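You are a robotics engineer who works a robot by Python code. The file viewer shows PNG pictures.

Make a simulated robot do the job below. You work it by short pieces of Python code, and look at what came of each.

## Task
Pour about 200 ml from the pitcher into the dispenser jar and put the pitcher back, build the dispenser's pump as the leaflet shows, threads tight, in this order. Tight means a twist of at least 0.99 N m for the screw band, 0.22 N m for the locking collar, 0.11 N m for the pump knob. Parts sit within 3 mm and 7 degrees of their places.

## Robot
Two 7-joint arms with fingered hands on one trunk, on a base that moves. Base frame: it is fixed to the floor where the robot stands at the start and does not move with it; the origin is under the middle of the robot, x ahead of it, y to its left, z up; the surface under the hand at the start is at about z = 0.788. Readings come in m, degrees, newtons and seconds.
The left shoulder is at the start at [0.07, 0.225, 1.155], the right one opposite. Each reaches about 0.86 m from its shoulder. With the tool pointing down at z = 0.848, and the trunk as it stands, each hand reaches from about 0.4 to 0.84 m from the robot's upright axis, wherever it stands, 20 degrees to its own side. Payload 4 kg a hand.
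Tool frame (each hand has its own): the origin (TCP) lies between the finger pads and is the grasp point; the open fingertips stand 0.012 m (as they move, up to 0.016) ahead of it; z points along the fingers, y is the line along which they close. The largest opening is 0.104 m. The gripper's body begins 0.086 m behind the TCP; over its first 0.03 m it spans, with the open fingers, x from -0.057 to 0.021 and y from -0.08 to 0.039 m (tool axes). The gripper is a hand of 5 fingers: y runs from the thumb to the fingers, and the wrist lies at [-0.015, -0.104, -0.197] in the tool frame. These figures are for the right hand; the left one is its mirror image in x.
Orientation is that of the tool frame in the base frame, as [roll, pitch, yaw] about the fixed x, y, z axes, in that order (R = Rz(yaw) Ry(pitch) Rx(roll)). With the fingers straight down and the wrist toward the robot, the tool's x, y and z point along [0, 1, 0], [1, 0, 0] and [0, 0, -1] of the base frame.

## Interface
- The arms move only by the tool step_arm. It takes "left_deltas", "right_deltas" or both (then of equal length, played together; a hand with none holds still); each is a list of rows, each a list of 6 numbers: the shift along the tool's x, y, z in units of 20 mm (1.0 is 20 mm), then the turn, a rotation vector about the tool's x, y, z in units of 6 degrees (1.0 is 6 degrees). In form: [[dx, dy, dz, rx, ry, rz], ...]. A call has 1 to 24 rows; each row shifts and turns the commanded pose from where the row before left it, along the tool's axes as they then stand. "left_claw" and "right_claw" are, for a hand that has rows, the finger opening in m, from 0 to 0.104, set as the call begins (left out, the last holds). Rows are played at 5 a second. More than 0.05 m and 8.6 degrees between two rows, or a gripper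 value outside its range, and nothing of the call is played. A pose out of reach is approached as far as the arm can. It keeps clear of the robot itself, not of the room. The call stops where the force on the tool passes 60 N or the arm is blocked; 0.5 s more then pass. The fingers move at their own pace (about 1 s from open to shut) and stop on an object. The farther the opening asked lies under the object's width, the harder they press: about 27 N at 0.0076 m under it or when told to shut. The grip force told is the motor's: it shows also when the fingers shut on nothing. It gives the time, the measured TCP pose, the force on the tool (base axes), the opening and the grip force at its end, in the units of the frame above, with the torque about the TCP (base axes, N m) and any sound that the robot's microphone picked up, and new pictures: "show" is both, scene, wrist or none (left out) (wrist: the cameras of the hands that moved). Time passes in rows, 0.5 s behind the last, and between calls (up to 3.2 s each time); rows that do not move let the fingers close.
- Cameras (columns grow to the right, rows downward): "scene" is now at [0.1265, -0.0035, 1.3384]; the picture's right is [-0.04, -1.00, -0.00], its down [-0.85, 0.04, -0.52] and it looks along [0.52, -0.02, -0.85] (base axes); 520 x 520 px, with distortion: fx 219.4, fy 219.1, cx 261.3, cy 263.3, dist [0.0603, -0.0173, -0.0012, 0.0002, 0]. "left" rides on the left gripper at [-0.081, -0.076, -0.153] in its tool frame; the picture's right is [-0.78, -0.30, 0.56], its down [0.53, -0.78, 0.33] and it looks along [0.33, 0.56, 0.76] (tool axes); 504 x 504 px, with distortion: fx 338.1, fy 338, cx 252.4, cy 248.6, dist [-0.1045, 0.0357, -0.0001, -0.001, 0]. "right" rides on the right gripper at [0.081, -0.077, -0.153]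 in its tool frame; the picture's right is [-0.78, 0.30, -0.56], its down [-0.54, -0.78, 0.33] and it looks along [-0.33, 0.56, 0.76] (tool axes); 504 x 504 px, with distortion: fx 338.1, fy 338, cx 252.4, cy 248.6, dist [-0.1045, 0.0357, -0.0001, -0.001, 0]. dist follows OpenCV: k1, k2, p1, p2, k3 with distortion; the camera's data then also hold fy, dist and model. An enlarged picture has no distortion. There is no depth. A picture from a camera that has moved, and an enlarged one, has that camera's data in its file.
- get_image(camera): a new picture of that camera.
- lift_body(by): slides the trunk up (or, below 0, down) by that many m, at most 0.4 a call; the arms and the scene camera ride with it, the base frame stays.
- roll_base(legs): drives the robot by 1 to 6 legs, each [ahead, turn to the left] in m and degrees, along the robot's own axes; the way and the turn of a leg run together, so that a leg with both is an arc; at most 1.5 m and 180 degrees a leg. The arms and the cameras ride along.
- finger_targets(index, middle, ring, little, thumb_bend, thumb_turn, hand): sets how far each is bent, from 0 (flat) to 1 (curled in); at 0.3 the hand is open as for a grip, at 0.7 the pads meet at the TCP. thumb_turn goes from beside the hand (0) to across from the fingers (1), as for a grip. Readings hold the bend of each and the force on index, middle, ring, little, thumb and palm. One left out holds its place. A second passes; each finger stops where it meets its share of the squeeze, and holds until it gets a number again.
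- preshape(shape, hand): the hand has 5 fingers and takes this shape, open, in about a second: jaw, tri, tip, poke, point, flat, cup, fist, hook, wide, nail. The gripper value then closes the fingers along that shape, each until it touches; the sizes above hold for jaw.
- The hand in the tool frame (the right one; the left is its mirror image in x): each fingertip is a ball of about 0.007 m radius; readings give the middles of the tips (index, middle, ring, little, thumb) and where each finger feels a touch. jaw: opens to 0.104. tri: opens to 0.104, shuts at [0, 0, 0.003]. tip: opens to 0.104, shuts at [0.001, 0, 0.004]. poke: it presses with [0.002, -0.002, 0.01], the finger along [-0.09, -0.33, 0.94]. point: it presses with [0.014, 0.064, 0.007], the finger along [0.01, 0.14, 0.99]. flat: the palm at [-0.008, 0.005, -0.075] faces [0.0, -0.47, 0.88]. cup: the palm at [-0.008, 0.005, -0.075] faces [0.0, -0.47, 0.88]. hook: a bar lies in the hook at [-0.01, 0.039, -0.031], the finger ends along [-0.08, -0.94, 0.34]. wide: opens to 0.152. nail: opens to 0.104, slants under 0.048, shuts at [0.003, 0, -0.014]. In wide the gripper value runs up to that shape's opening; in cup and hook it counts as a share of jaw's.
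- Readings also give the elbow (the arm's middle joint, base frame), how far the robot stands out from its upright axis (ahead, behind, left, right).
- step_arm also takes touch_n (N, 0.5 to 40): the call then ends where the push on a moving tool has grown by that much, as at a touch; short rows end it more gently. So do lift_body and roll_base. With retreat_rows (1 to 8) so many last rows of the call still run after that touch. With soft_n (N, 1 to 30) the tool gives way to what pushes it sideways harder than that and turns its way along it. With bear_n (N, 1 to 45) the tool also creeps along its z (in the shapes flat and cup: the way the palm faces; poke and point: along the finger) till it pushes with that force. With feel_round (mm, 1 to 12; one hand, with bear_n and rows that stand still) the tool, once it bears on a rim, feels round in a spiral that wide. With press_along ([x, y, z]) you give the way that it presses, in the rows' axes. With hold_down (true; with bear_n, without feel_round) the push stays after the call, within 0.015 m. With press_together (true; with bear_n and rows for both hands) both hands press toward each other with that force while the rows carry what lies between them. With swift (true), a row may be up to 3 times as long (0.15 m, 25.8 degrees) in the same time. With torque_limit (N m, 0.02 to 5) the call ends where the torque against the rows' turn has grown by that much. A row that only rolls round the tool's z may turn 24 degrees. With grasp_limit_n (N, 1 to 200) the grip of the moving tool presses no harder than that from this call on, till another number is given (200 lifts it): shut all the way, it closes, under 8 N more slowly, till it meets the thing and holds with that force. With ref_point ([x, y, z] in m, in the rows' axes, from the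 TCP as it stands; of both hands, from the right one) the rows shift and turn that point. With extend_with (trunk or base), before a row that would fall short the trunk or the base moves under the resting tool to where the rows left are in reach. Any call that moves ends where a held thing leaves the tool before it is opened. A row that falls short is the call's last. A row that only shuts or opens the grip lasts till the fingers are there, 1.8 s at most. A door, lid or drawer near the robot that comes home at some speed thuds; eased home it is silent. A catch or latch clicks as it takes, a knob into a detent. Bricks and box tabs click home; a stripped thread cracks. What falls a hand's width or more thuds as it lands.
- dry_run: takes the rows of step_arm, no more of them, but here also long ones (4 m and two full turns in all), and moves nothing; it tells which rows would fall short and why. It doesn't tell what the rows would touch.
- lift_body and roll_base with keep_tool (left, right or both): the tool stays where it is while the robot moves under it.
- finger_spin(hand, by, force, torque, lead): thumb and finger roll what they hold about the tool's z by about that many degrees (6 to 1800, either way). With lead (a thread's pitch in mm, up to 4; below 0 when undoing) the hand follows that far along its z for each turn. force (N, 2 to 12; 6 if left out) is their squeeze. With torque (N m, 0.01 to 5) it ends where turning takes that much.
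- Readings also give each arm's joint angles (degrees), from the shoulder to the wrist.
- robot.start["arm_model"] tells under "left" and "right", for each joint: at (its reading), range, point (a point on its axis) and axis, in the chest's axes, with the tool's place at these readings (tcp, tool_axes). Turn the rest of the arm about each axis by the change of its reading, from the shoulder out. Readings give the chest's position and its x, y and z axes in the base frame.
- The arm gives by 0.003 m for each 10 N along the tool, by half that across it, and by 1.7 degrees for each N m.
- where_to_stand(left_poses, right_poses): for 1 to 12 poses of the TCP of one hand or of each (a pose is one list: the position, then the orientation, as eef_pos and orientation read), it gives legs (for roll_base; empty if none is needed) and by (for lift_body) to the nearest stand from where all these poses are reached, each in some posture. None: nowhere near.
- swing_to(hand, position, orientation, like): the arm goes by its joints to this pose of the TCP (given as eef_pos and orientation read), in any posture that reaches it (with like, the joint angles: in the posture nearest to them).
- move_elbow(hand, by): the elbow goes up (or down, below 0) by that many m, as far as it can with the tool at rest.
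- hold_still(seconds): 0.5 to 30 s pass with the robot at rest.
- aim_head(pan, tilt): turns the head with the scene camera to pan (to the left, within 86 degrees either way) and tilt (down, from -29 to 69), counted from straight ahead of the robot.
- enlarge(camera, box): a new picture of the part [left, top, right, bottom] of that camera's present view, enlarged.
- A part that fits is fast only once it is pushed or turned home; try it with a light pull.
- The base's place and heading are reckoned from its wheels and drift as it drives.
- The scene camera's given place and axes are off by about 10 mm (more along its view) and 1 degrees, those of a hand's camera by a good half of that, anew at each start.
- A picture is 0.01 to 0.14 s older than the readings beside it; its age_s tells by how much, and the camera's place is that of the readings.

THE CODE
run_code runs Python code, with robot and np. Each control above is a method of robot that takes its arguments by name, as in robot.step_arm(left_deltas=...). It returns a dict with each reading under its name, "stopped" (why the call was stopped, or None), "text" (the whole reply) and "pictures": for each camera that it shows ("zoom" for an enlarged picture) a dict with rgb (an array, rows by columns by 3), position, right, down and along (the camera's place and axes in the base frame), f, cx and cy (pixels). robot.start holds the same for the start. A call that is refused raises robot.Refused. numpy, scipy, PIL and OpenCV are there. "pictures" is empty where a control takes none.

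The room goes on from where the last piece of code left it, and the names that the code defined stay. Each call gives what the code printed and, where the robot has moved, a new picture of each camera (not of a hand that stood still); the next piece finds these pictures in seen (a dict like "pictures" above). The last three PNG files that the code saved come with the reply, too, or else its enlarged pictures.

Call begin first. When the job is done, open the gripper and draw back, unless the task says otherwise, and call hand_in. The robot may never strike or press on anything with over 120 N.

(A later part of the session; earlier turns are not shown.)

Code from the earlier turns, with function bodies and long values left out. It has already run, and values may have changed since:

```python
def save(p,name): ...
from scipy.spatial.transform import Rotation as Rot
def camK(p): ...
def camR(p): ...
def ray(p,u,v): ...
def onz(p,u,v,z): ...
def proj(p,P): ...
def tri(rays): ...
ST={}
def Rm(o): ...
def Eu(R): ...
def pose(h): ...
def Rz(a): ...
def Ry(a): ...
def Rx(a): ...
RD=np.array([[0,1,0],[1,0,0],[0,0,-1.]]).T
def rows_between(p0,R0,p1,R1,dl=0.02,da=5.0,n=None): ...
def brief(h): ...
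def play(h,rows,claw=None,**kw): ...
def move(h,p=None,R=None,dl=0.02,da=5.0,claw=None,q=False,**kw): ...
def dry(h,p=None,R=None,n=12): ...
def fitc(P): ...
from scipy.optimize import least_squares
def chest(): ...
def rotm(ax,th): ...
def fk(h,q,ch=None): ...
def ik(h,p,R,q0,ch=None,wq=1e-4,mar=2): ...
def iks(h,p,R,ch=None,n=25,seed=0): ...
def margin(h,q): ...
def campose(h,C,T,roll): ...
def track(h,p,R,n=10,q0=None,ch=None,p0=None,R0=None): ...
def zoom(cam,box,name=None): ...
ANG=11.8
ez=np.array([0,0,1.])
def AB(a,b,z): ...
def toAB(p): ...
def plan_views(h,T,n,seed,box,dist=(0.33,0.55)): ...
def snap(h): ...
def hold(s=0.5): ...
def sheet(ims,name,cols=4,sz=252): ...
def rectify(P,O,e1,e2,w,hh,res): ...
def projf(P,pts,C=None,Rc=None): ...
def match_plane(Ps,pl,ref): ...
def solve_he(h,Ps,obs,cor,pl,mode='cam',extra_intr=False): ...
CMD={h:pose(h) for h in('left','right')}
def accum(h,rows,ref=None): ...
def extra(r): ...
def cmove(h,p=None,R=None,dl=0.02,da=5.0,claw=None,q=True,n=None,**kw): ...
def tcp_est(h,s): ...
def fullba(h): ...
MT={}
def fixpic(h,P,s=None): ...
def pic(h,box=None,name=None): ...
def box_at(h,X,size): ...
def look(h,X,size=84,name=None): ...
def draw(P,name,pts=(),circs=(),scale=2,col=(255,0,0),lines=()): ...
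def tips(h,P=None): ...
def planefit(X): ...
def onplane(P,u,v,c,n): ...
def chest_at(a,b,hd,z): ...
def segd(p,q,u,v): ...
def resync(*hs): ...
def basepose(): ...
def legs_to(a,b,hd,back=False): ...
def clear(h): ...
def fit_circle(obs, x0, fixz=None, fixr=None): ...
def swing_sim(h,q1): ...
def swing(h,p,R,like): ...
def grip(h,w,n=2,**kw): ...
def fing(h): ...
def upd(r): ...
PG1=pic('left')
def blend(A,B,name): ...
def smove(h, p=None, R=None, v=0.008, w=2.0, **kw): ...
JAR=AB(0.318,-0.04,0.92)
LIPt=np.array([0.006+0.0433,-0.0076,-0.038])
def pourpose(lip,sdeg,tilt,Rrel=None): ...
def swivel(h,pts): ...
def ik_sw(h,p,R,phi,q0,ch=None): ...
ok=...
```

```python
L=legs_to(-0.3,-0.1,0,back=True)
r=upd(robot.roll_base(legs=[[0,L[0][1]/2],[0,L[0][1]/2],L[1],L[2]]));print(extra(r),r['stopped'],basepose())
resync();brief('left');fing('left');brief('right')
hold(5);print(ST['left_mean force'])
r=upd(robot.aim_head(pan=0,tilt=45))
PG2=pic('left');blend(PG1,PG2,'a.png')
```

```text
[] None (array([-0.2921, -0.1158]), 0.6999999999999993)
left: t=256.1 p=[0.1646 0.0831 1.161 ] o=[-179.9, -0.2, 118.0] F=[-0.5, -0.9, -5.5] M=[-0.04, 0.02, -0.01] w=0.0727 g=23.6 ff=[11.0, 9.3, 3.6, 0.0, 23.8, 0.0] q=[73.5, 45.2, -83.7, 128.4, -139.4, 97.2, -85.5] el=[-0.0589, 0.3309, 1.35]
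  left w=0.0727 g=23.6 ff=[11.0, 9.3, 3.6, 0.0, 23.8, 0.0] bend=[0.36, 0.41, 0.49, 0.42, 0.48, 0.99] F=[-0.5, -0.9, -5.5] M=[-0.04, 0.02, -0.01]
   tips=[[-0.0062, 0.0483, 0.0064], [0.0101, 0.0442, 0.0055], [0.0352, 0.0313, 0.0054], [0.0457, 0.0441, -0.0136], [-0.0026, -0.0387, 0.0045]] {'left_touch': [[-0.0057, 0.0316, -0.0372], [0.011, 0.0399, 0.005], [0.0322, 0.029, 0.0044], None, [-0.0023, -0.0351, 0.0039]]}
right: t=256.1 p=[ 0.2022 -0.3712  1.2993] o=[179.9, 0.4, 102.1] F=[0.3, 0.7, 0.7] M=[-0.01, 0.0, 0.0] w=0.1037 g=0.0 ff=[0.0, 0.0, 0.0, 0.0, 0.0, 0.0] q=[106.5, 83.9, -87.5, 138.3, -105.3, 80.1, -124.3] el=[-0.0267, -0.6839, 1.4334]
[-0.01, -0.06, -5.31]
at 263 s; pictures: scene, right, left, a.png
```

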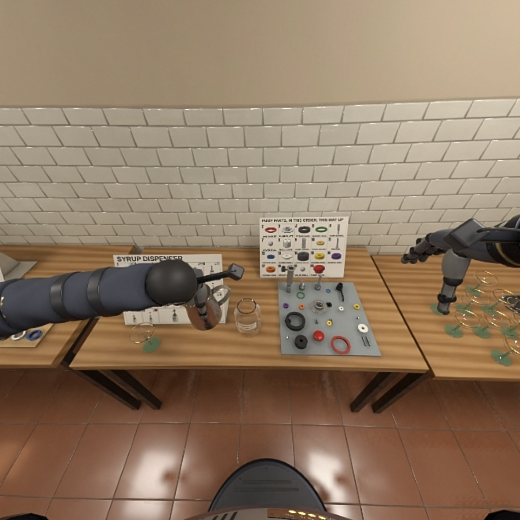

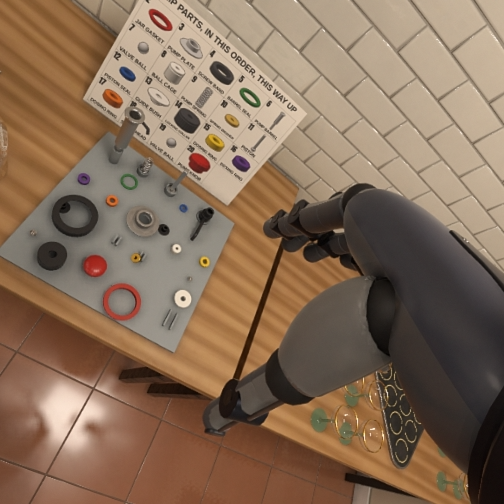

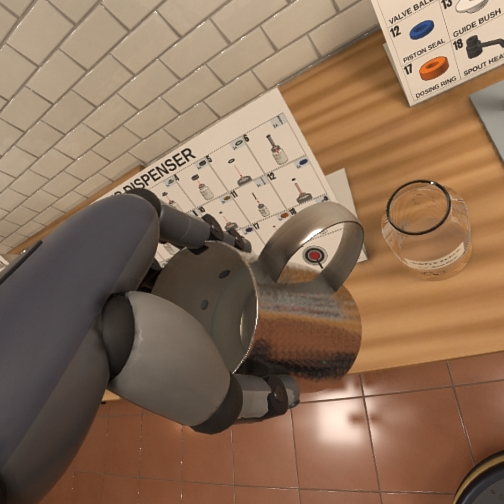

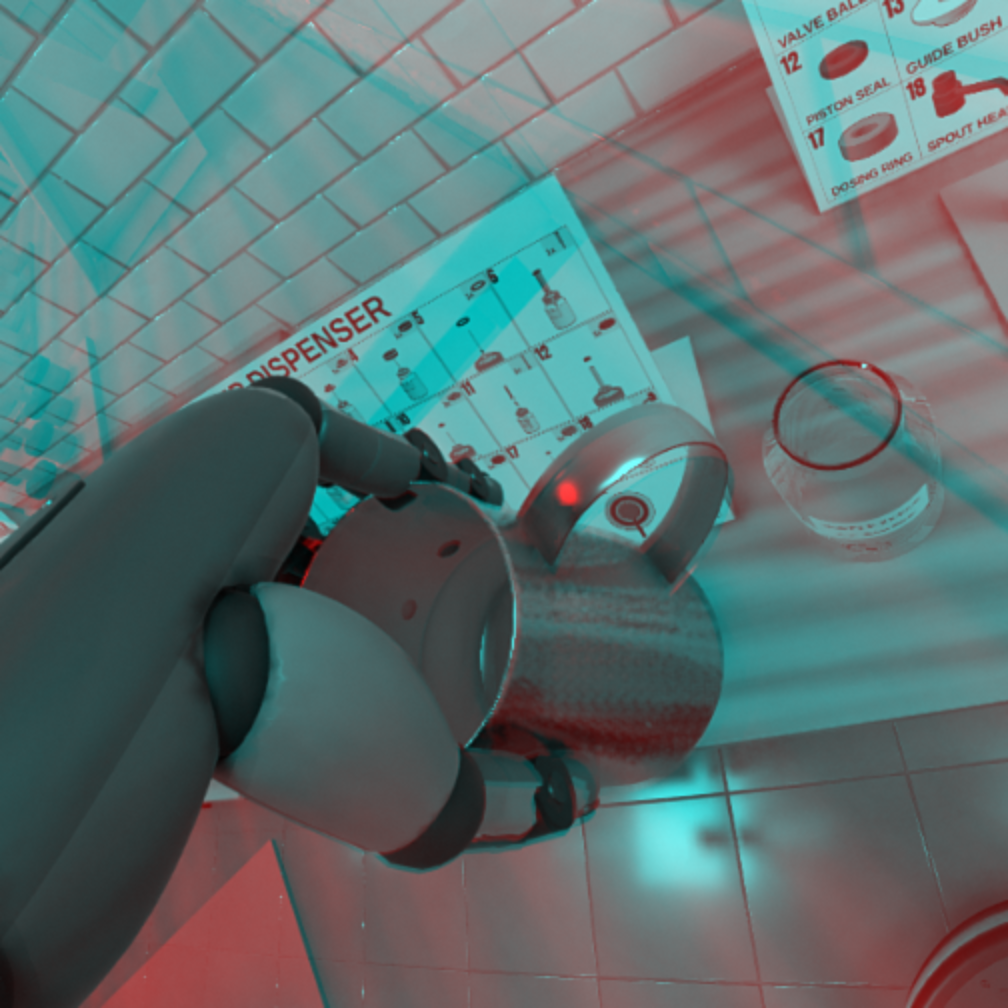

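```python
r=upd(robot.lift_body(by=-0.16));print(extra(r),r['stopped']);resync();brief('left')
r=upd(robot.lift_body(by=-0.17,keep_tool='both'));print(extra(r),r['stopped'],chest()[0]);resync();brief('left');brief('right')
print(swivel('left',fk('left',ST['left_joint angles'])[2]))
def viewpose(h,C,T,uv,roll):
    # camera at C, target T appears at normalised image position uv
    C=np.array(C,float);a=np.array(T,float)-C;a/=np.linalg.norm(a)
    r=np.cross(a,ez);r/=np.linalg.norm(r);d=np.cross(a,r)
    w=np.array([uv[0],uv[1],1.]);w/=np.linalg.norm(w)
    ax=np.cross(w,ez);Rw=Rot.from_rotvec(ax/max(np.linalg.norm(ax),1e-9)*np.arccos(w[2])).as_matrix()
    Rc=np.array([r,d,a]).T@Rz(roll)@Rw
    Rt=Rc@MT[h][1].T
    return C-Rt@MT[h][0],Rt
for roll in(-60,-40,-20,0,20,40):
    p,R=viewpose('right',AB(0.06,-0.2,0.98),AB(0.32,-0.05,0.89),(-0.36,0.05),roll)
    q,e=track('right',p,R,6);pts=fk('right',q)[2]
    print(roll,toAB(p).round(2),Eu(R).round(),q.round(),round(e,4),toAB(pts[3]).round(2),toAB(pts[5]).round(2))
```

```text
[] None
left: t=265.0 p=[0.1643 0.0827 1.003 ] o=[-180.0, -0.2, 118.1] F=[0.4, 0.2, -4.5] M=[-0.04, 0.01, 0.02] w=0.0727 g=23.9 ff=[10.8, 9.4, 3.8, 0.0, 23.9, 0.0] q=[73.1, 45.3, -83.7, 128.3, -139.7, 97.0, -85.6] el=[-0.0626, 0.3316, 1.1921]
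[] None [-0.265  -0.1693  1.0876]
left: t=268.2 p=[0.1646 0.0826 1.0032] o=[-179.9, -0.2, 118.0] F=[-0.1, -0.9, -5.9] M=[-0.04, 0.01, 0.0] w=0.0724 g=23.2 ff=[10.5, 9.6, 3.9, 0.0, 23.7, 0.0] q=[91.5, 42.2, -68.4, 125.3, -114.7, 110.9, -92.2] el=[-0.0407, 0.3194, 1.0999]
right: t=268.2 p=[ 0.202  -0.3707  1.1409] o=[179.9, 0.4, 102.0] F=[0.1, 0.0, 0.1] M=[0.0, 0.03, -0.02] w=0.1037 g=0.1 ff=[0.1, 0.0, 0.1, 0.0, 0.1, 0.1] q=[123.1, 70.3, -74.5, 119.7, -85.6, 101.1, -130.4] el=[0.0188, -0.6471, 1.1619]
79.06949897786622
-60 [ 0.25 -0.16  0.97] [133.  25. 145.] [  48.   47.  -54.  129. -162.   37. -157.] 0.0 [-0.04 -0.57  0.94] [ 0.08 -0.29  1.03]
-40 [ 0.25 -0.17  0.95] [130.   6. 139.] [  28.   40.  -36.  128. -162.   37. -153.] 0.0 [-0.08 -0.54  0.87] [ 0.08 -0.31  1.  ]
-20 [ 0.25 -0.18  0.93] [129. -13. 133.] [  14.   28.  -23.  128. -162.   37. -150.] 0.0 [-0.13 -0.48  0.81] [ 0.07 -0.31  0.96]
0 [ 0.24 -0.18  0.9 ] [129. -32. 127.] [   3.   14.  -15.  128. -162.   38. -148.] 0.0 [-0.18 -0.41  0.77] [ 0.05 -0.3   0.93]
20 [ 0.23 -0.17  0.88] [133. -51. 118.] [  -6.   -3.   -9.  128. -161.   39. -148.] 0.0055 [-0.23 -0.32  0.76] [ 0.03 -0.28  0.91]
40 [ 0.21 -0.15  0.87] [148. -69. 100.] [ -13.  -21.   -5.  128. -161.   41. -149.] 0.0124 [-0.27 -0.22  0.78] [ 0.01 -0.26  0.9 ]
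at 268 s; pictures: scene, right, left
```

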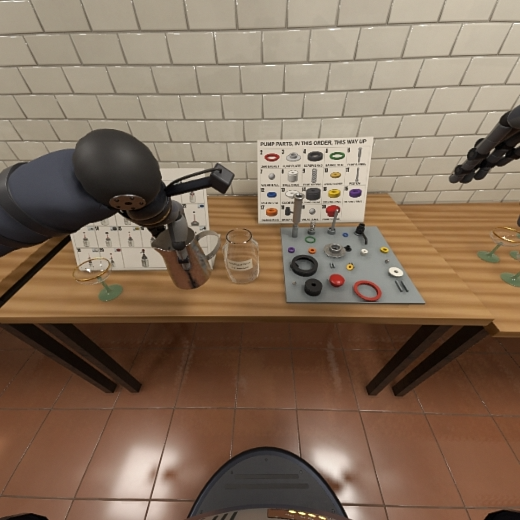

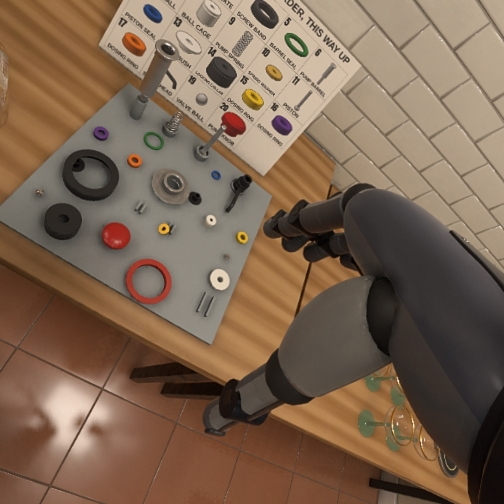

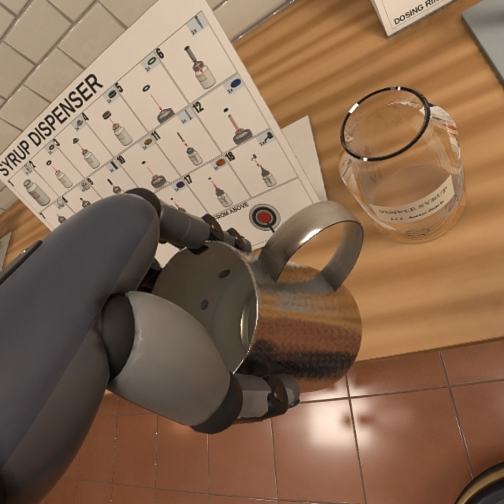

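```python
J1=look('left',AB(0.32,-0.04,0.87),180,'a.png')
p,R=viewpose('right',AB(-0.01,-0.2,0.98),AB(0.32,-0.05,0.88),(-0.42,0.0),-50)
print(toAB(p),Eu(R));cmove('right',p,R,q=False);hold()
J2=look('right',AB(0.32,-0.04,0.86),170,'b.png')
J3=look('right',pose('left')[0]-[0,0,0.01],200,'c.png')
```

```text
[ 0.1837 -0.1945  0.9682] [129.5519  16.6827 131.7125]
  ! ['right hand out of reach, approached as far as the arm can: row 7 (row 7: joint 4 at its end (1 is at the shoulder); short by 0.014 m and 3.0 degrees)']
right: t=269.9 p=[ 0.2115 -0.2744  1.0635] o=[156.1, 4.2, 117.1] F=[0.4, 0.0, 1.0] M=[0.0, -0.01, 0.04] w=0.1037 g=0.1 ff=[0.0, 0.0, 0.1, 0.1, 0.0, 0.1] q=[108.4, 73.7, -78.2, 144.1, -116.2, 72.5, -120.6] el=[0.0208, -0.6553, 1.1284]
at 270 s; pictures: scene, right, a.png, b.png, c.png
```

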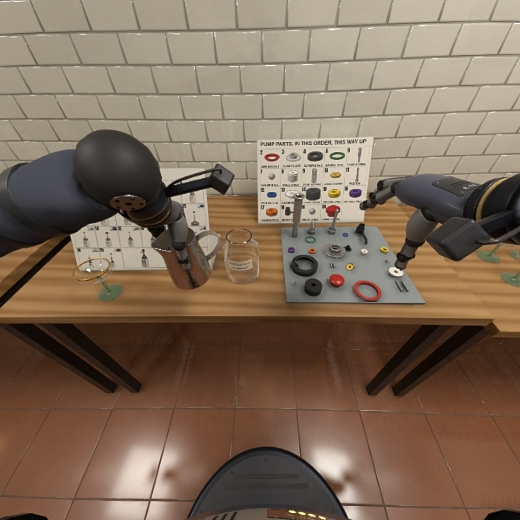

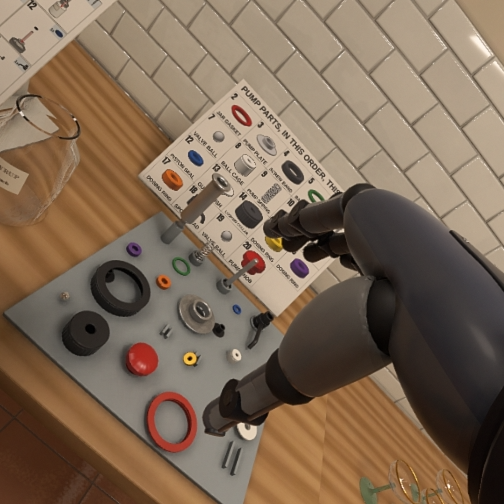

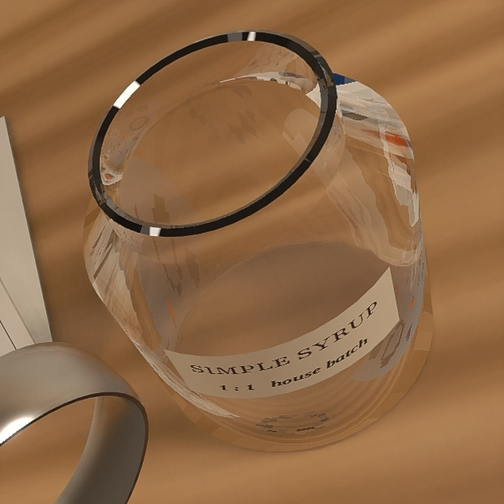

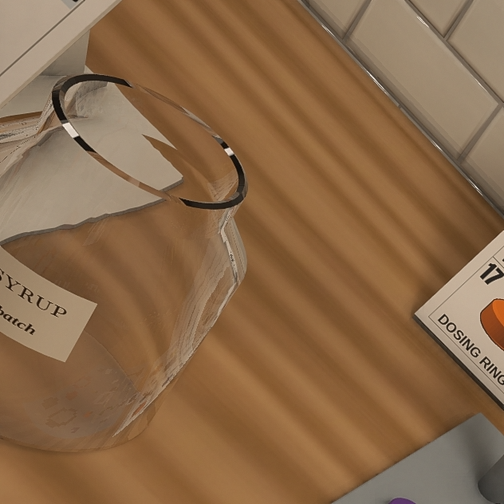

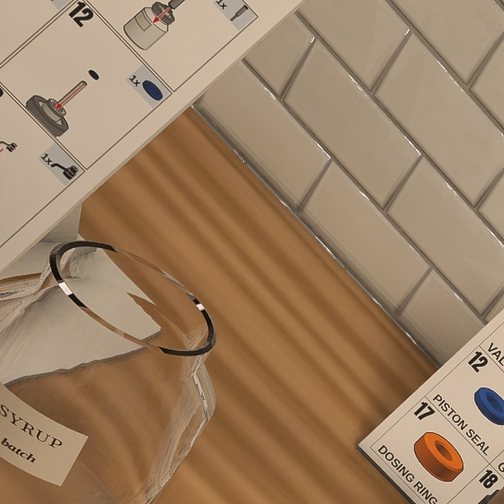

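```python
o1=[(88,175),(100,130),(125,87),(180,48),(250,31),(300,38),(329,65),(337,100),(322,150),(280,197),(215,229),(155,237),(108,220)]
i1=[(101,175),(112,133),(135,95),(185,57),(250,40),(295,46),(318,68),(323,100),(310,143),(272,190),(212,220),(157,227),(117,211)]
o2=[(52,95),(64,78),(90,73),(130,80),(185,107),(228,143),(245,175),(245,197),(228,208),(185,206),(130,183),(85,152),(60,122)]
i2=[(62,97),(72,84),(92,80),(128,86),(180,111),(222,147),(237,176),(237,192),(224,201),(185,199),(133,177),(90,146),(69,120)]
jo,e=fit_circle([(J1,o1),(J2,o2)],[0.32,0.02,0.92,0.035]);print(jo,e,toAB(jo[:3]))
ji,e=fit_circle([(J1,i1),(J2,i2)],[0.32,0.02,0.92,0.035]);print(ji,e)
p,R=viewpose('right',AB(0.02,-0.23,0.95),AB(0.32,-0.05,0.88),(-0.42,0.0),-40)
print(toAB(p),Eu(R));dry('right',p,R,n=8)
```

```text
[0.3296 0.0236 0.9301 0.0358] 0.0007380500802091559 [ 0.3275 -0.0443  0.9301]
[0.3287 0.0228 0.9306 0.0317] 0.0006828673181719431
[ 0.2125 -0.2082  0.9377] [124.718    7.24   134.9073]
right hand would fall short: row 1, 2, 3, 4, 5, 6, 7, 8 (row 1: joint 4 at its end (1 is at the shoulder); short by 0.019 m and 4.0 degrees; another posture of the arm reaches the last pose; with extend_with the robot looks for a place from which the rows are in reach)
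right fingertips at the last pose, as now bent (base frame): [[0.265, -0.127, 0.981], [0.278, -0.138, 0.984], [0.288, -0.152, 0.988], [0.285, -0.174, 0.999], [0.23, -0.188, 0.888]]
at 270 s; pictures: scene
```

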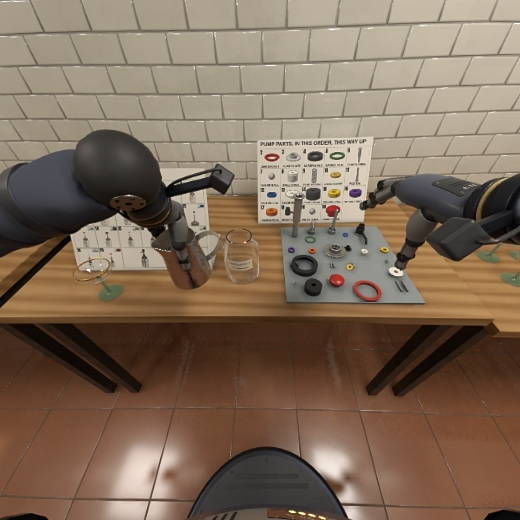

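```python
JAR=np.array([0.3292,0.0232,0.9303])
cmove('right',AB(0.22,-0.29,0.98),q=False)
p,R=viewpose('right',AB(0.03,-0.25,0.95),AB(0.32,-0.03,0.88),(-0.40,0.0),-40)
cmove('right',p,R,q=False);hold()
P=pic('right')
pl,Rl=pose('left')
draw(P,'a.png',circs=[(JAR,0.0357)],pts=[pl+Rl@LIPt]);
J3=look('right',JAR-[0,0,0.07],190,'b.png')
```

```text
right: t=272.8 p=[ 0.2736 -0.2394  0.9805] o=[156.2, 4.2, 117.2] F=[-0.4, 0.7, -0.2] M=[-0.04, 0.0, 0.01] w=0.1037 g=0.1 ff=[0.0, 0.0, 0.0, 0.1, 0.0, 0.1] q=[93.1, 66.0, -87.2, 136.8, -140.6, 64.6, -114.1] el=[0.0644, -0.6313, 1.0998]
right: t=275.4 p=[ 0.2526 -0.157   0.936 ] o=[125.3, 7.2, 142.1] F=[-0.1, 0.1, 0.2] M=[-0.02, -0.02, -0.02] w=0.1037 g=0.0 ff=[0.0, 0.0, 0.1, 0.0, 0.0, 0.0] q=[17.1, 50.9, -30.8, 131.3, -163.4, 19.9, -150.2] el=[-0.0142, -0.6006, 0.883]
at 276 s; pictures: scene, right, a.png, b.png
```

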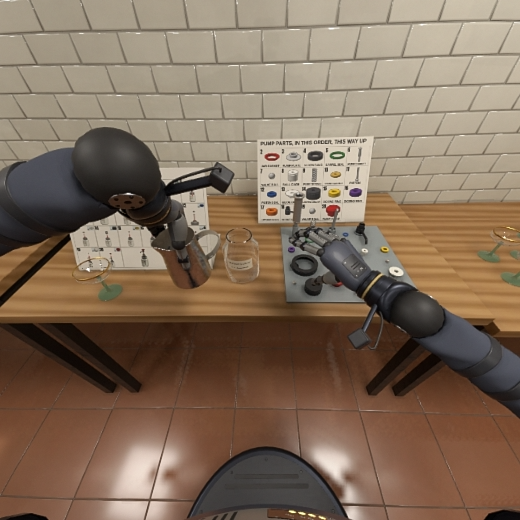

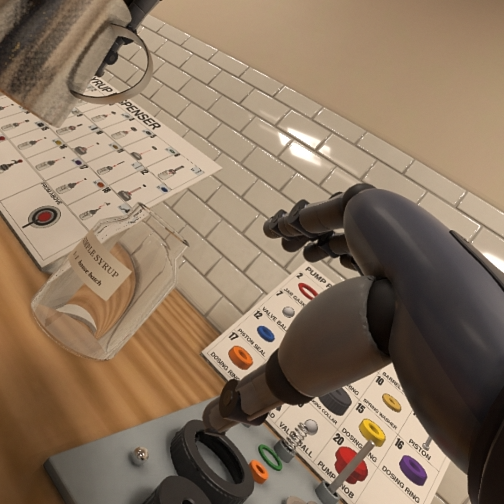

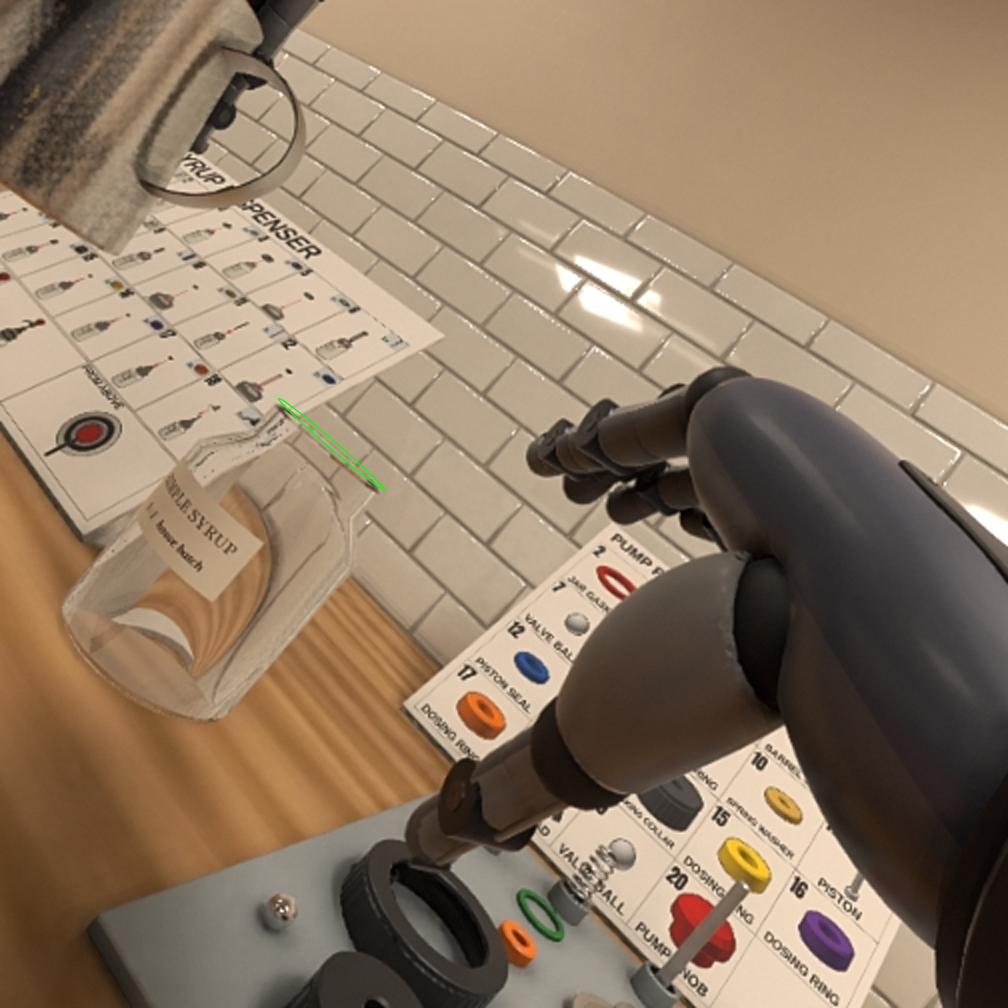

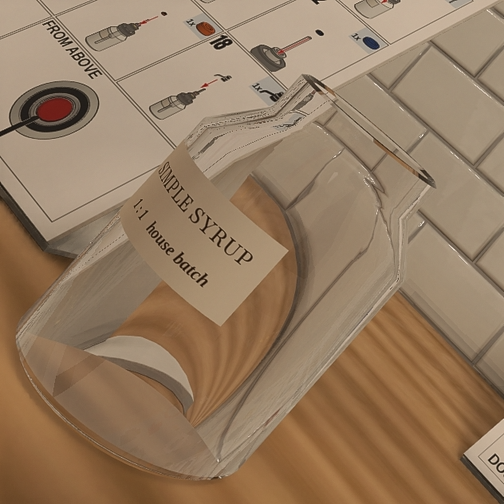

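```python
def rz(P,u,v,ax):
    # silhouette point -> (radius, z) about vertical axis through ax
    o,w=ray(P,u,v);t=((np.array(ax)[:2]-o[:2])@w[:2])/(w[:2]@w[:2]);X=o+t*w
    return np.round([np.sign(np.cross(w[:2],X[:2]-ax[:2]))*np.linalg.norm(X[:2]-ax[:2]),X[2]],4)
for n,uv in dict(rimL=(303,74),rimR=(437,186),neckR=(408,215),shR=(404,285),botR=(243,466),shL=(210,116),neckL=(287,103),botL=(17,340)).items(): print(n,rz(J3,*uv,JAR))
r=upd(robot.preshape(shape='fist',hand='right'))
cmove('right',CMD['right'][0]+AB(-0.01,-0.02,0),q=False)
SD=90
p,R=pourpose(JAR+AB(0,-0.02,0.125),SD,0);print(toAB(p),Eu(R))
ok=smove('left',CMD['left'][0]+[0,0,0.02],v=0.006) and smove('left',p,R,v=0.01,w=2.5);brief('left');fing('left')
print(swivel('left',fk('left',ST['left_joint angles'])[2]))
hold();pl,Rl=pose('left');P=look('right',pl+Rl@LIPt,200)
draw(P,'a.png',pts=[pl+Rl@LIPt]);
P=zoom('scene',[190,120,310,240]);draw(P,'b.png',pts=[pl+Rl@LIPt]);
```

```text
rimL [0.0343 0.9271]
rimR [-0.0357  0.9277]
neckR [-0.0347  0.9106]
shR [-0.0528  0.8876]
botR [-0.0526  0.7888]
shL [0.0494 0.8914]
neckL [0.0314 0.914 ]
botL [0.0462 0.7781]
right: t=278.4 p=[ 0.2493 -0.1786  0.9367] o=[125.4, 7.2, 141.9] F=[0.6, 0.0, -0.4] M=[0.0, 0.02, 0.0] w=0.0 g=0.0 ff=[0.0, 0.0, 0.0, 0.0, 0.2, 0.0] q=[12.9, 55.3, -27.1, 132.6, -162.7, 16.6, -148.6] el=[-0.0315, -0.6216, 0.8999]
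[ 0.3259 -0.1145  1.0173] [180.    0.   91.8]
left: t=287.8 p=[ 0.3425 -0.0449  1.0155] o=[179.9, -0.2, 92.0] F=[0.4, 1.3, -4.7] M=[-0.02, 0.05, 0.0] w=0.0721 g=23.8 ff=[10.1, 9.8, 4.0, 0.1, 23.6, 0.1] q=[100.9, 16.5, -83.1, 82.7, -111.8, 80.6, -123.1] el=[0.0465, 0.2021, 1.1494]
  left w=0.0721 g=23.8 ff=[10.1, 9.8, 4.0, 0.1, 23.6, 0.1] bend=[0.36, 0.41, 0.49, 0.42, 0.48, 0.99] F=[0.4, 1.3, -4.7] M=[-0.02, 0.05, 0.0]
   tips=[[-0.0062, 0.0483, 0.0064], [0.011, 0.045, 0.005], [0.0352, 0.0313, 0.0054], [0.0457, 0.0441, -0.0136], [-0.0026, -0.0387, 0.0045]] {'left_touch': [[-0.0058, 0.0318, -0.0383], [0.011, 0.0409, 0.0055], [0.0322, 0.0294, 0.0044], None, [-0.0025, -0.0337, 0.0039]]}
89.0810869784075
at 288 s; pictures: scene, right, left, a.png, b.png
```

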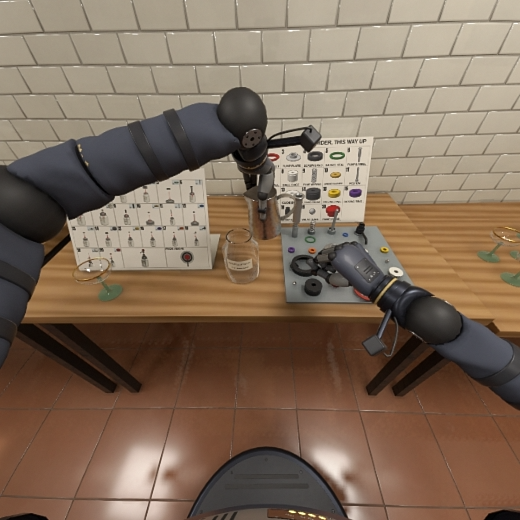

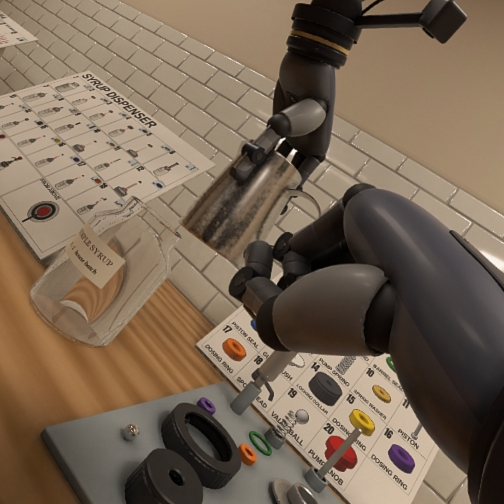

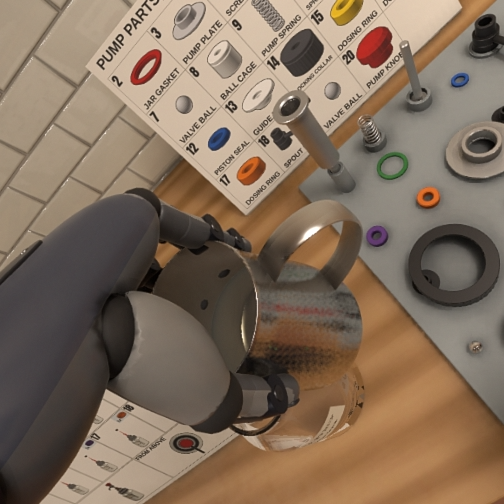

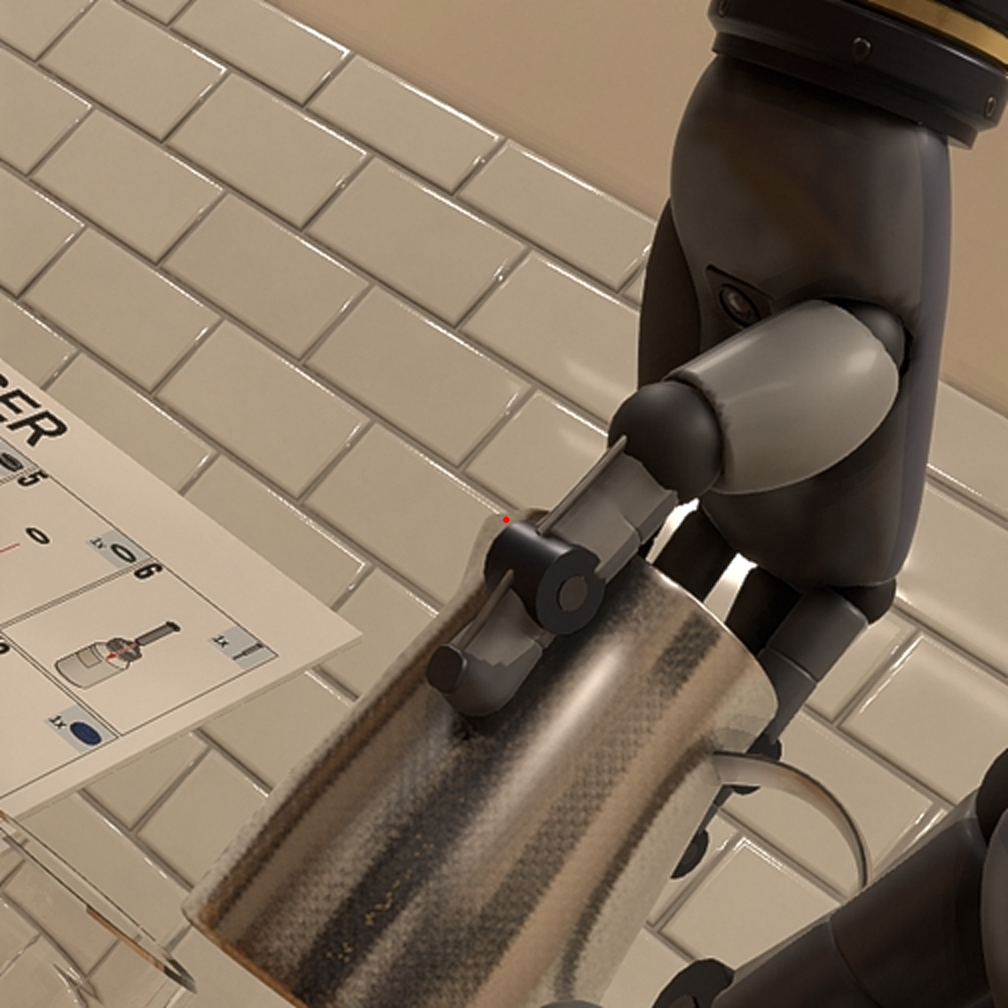

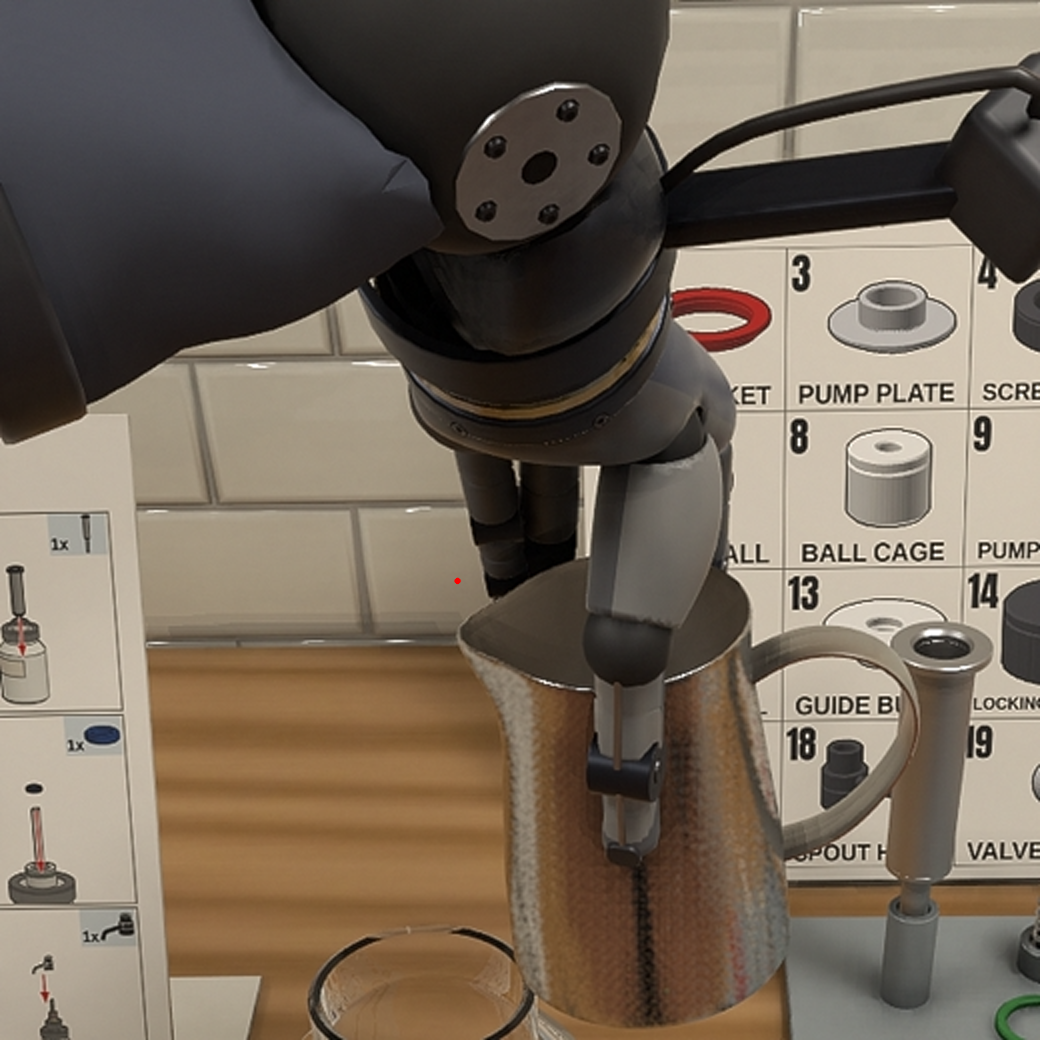

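```python
r=upd(robot.move_elbow(hand='left',by=-0.16));print(extra(r));brief('left');print(swivel('left',fk('left',ST['left_joint angles'])[2]))
def pour_target(t):
    H=np.interp(t,[0,15,30,45,55,90],[0.125,0.09,0.055,0.033,0.026,0.025]);xl=np.interp(t,[0,15,30,45,90],[-0.02,-0.025,-0.018,-0.008,-0.008])
    return pourpose(JAR+AB(0,xl,H),SD,t)
def pour_rows(ts):
    pp,RR=CMD['left'];rows=[]
    for t in ts:
        p,R=pour_target(t);rows+=rows_between(pp,RR,p,R,n=1);pp,RR=p,R
    return rows,(pp,RR)
# clearance of the pitcher's front wall from the jar's rim edge
for t in(0,8,15,22,30,38,45,55,70,85):
    p,R=pour_target(t);lip=p+R@LIPt;s=R@np.array([0.985,-0.174,0]);up=-R[:,2]
    W=np.array([lip+s*a+up*b for a,b in zip(np.interp(np.linspace(0,.102,30),[0,.02,.102],[0,-.007,-.001]),-np.linspace(0,.102,30))])
    rr=np.linalg.norm(W[:,:2]-JAR[:2],axis=1);d=np.hypot(np.maximum(rr-0.0357,0),np.maximum(W[:,2]-JAR[2],0)).min()
    print(t,round(d,4),end='; ')
rows,_=pour_rows(np.linspace(4,86,22))
print(robot.dry_run(left_deltas=rows)['text'])
```

```text
[]
left: t=290.0 p=[ 0.3416 -0.0442  1.0156] o=[179.8, -0.1, 92.1] F=[-0.2, -0.6, -5.0] M=[0.01, 0.07, 0.01] w=0.072 g=23.2 ff=[10.1, 9.7, 3.9, 0.0, 23.4, 0.0] q=[70.9, -2.5, -34.1, 82.5, -157.0, 108.1, -149.4] el=[0.0695, 0.1089, 0.994]
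32.404337000137225
0 0.023; 8 0.0059; 15 0.0148; 22 0.0177; 30 0.0165; 38 0.0134; 45 0.0092; 55 0.0111; 70 0.0205; 85 0.0251; every row is in reach
left fingertips at the last pose, as now bent (base frame): [[0.384, -0.022, 1.014], [0.384, -0.02, 0.997], [0.375, -0.02, 0.971], [0.384, 0.001, 0.964], [0.3, -0.036, 0.995]]
at 290 s; pictures: scene
```

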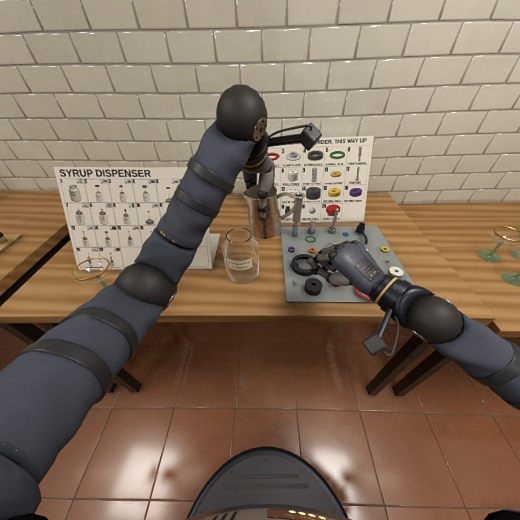

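```python
def pour_target(t):
    H=np.interp(t,[0,15,30,45,55,90],[0.125,0.11,0.062,0.035,0.028,0.025]);xl=np.interp(t,[0,15,30,45,90],[-0.02,-0.025,-0.018,-0.008,-0.008])
    return pourpose(JAR+AB(0,xl,H),SD,t)
TILT=[0]
def tilt_to(t,step=2.0,**kw):
    n=max(1,int(np.ceil(abs(t-TILT[0])/step)));ts=np.linspace(TILT[0],t,n+1)[1:]
    rows,end=pour_rows(ts);r=play('left',rows,**kw)
    if r['stopped'] or any('reach' in e for e in extra(r)): CMD['left']=pose('left');print('short!')
    else: CMD['left']=end;TILT[0]=t
    return r
tilt_to(42,1.8,touch_n=5)
brief('left');fing('left');hold(6);print(ST['left_mean force']);W0=ST['left_mean force'][2]
pl,Rl=pose('left');P=look('right',JAR,130)
draw(P,'a.png',pts=[pl+Rl@LIPt]);
P=zoom('scene',[195,175,295,275]);draw(P,'b.png');
PG3=pic('left');blend(PG2,PG3,'c.png')
```

```text
left: t=295.5 p=[ 0.3437 -0.0462  0.9738] o=[171.2, 41.2, 88.5] F=[-0.9, 0.3, -5.3] M=[0.12, 0.04, 0.01] w=0.072 g=23.8 ff=[9.9, 9.5, 5.6, 0.0, 23.9, 0.0] q=[53.5, 17.1, -32.7, 96.1, -129.5, 71.3, -130.5] el=[-0.0043, 0.2039, 0.9106]
  left w=0.072 g=23.8 ff=[9.9, 9.5, 5.6, 0.0, 23.9, 0.0] bend=[0.36, 0.41, 0.48, 0.42, 0.48, 0.99] F=[-0.9, 0.3, -5.3] M=[0.12, 0.04, 0.01]
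   tips=[[-0.0062, 0.0483, 0.0064], [0.0121, 0.045, 0.0051], [0.0352, 0.0313, 0.0054], [0.0474, 0.044, -0.0138], [-0.0026, -0.0387, 0.0045]] {'left_touch': [[-0.0057, 0.031, -0.0383], [0.0119, 0.0419, 0.0049], [0.0329, 0.0281, 0.004], None, [-0.0023, -0.0342, 0.0041]]}
[0.13, 0.02, -5.43]
at 302 s; pictures: scene, left, a.png, b.png, c.png
```

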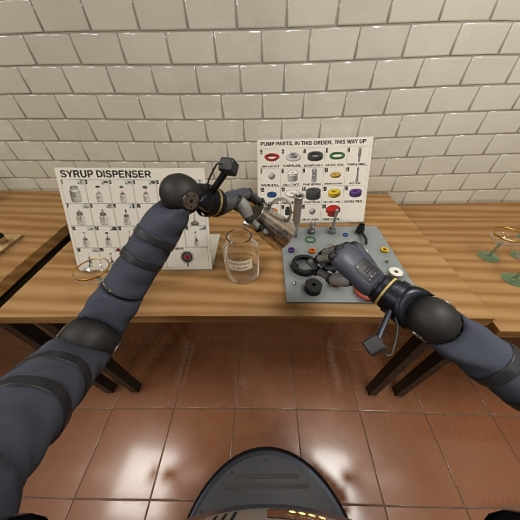

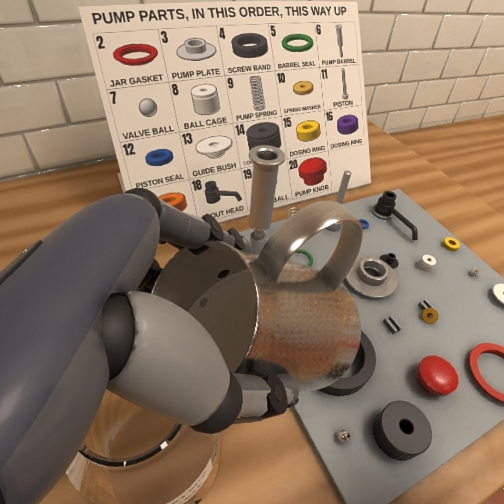

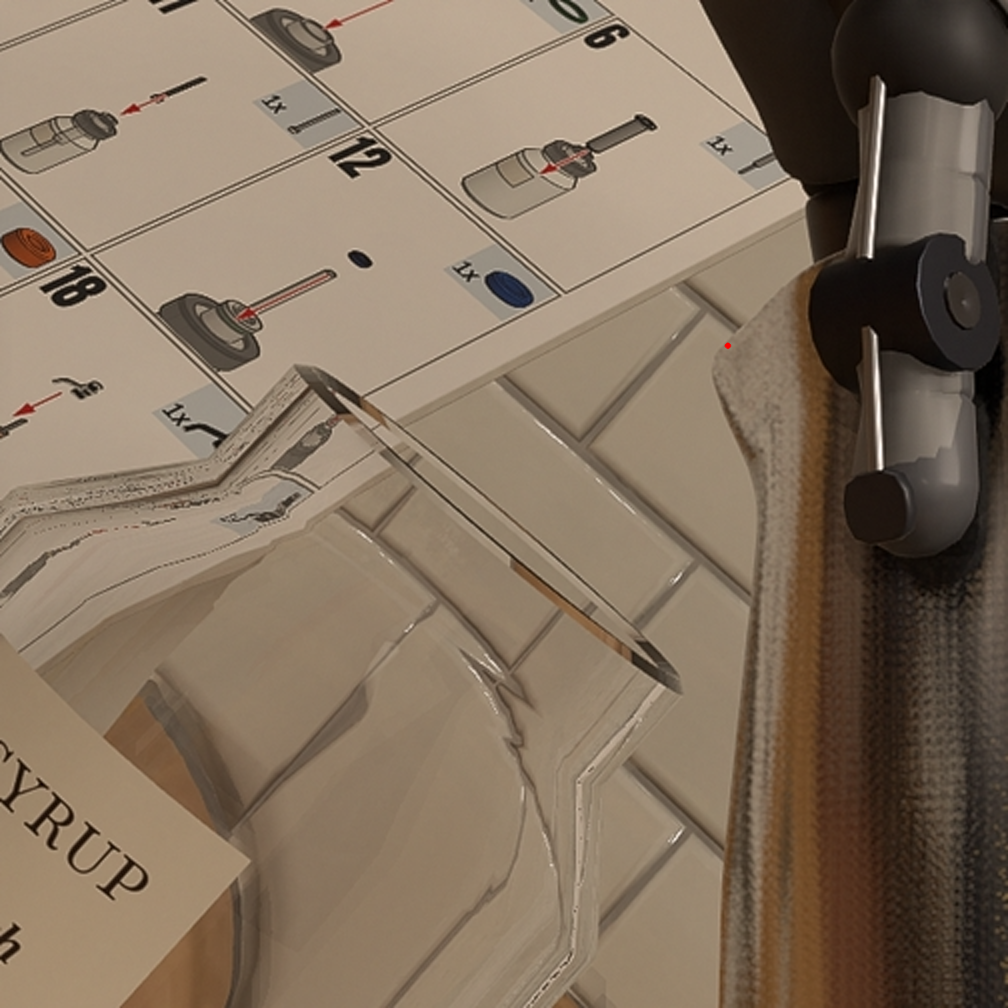

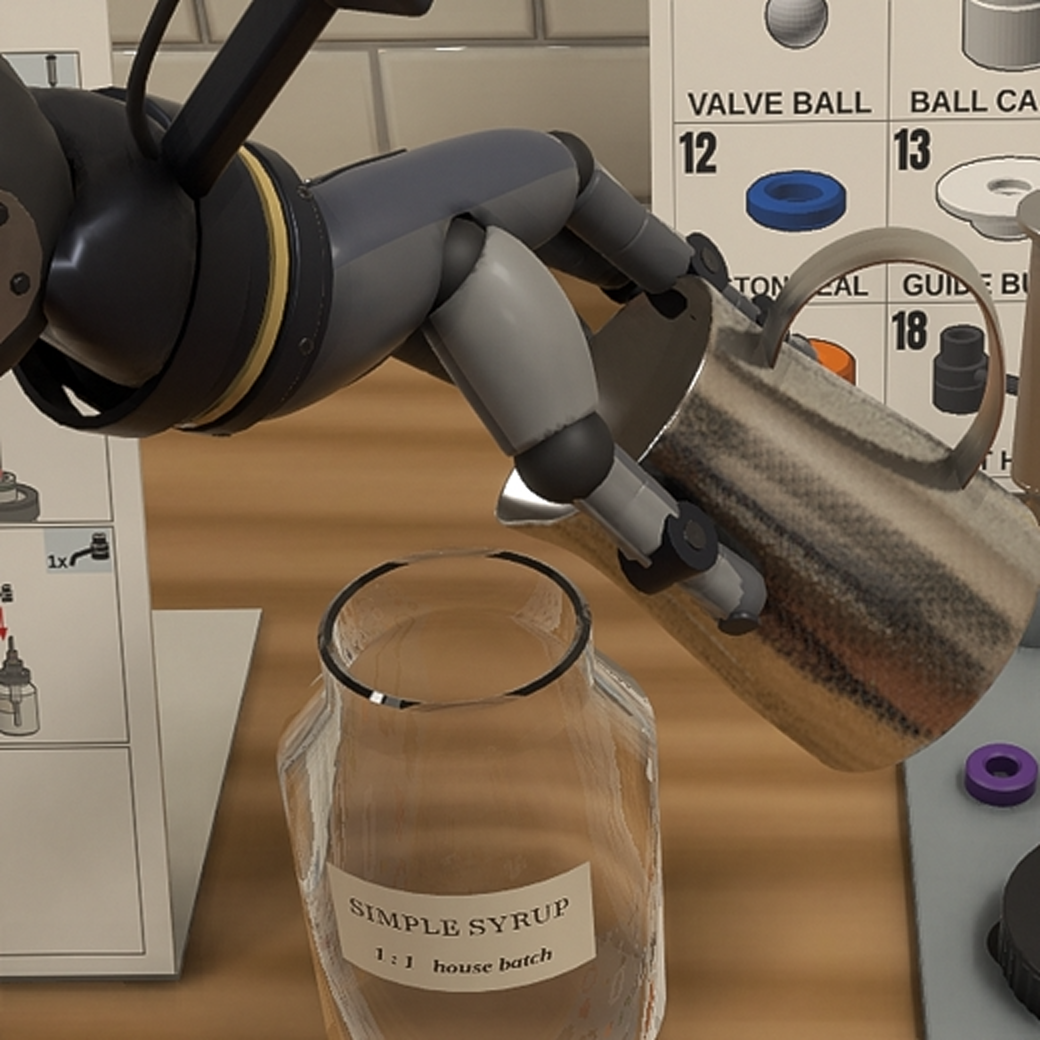

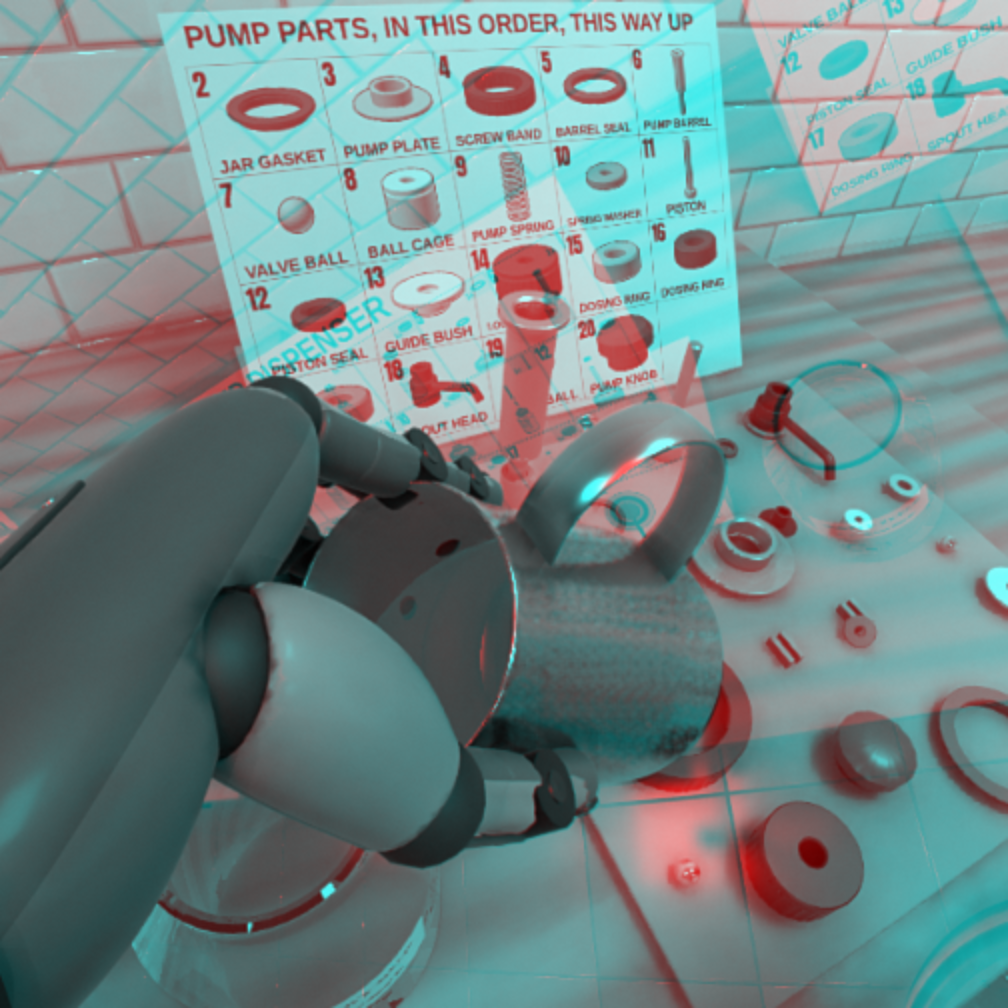

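```python
def pour_target(t):
    H=np.interp(t,[0,15,30,45,55,90],[0.125,0.11,0.062,0.035,0.027,0.024]);xl=np.interp(t,[0,15,30,45,55,90],[-0.02,-0.025,-0.018,-0.007,-0.004,-0.004])
    return pourpose(JAR+AB(0,xl,H),SD,t)
r=tilt_to(60,1.0)
P=look('right',JAR-[0,0,0.05],190,'a.png')
hold(2);hold(6);print(ST['left_mean force'],extra(r));brief('left')
P=look('right',JAR-[0,0,0.07],170,'b.png')
P=zoom('scene',[195,205,295,305],'c.png')
```

```text
[0.14, 0.12, -3.93] []
left: t=314.9 p=[ 0.3391 -0.0378  0.9782] o=[163.5, 58.5, 82.5] F=[-0.7, -0.4, -3.9] M=[0.11, 0.04, -0.01] w=0.072 g=24.4 ff=[9.8, 9.6, 5.7, 0.0, 24.0, 0.1] q=[43.9, 17.3, -24.2, 96.9, -120.8, 59.5, -133.6] el=[-0.038, 0.2032, 0.871]
at 315 s; pictures: scene, left, a.png, b.png, c.png
```

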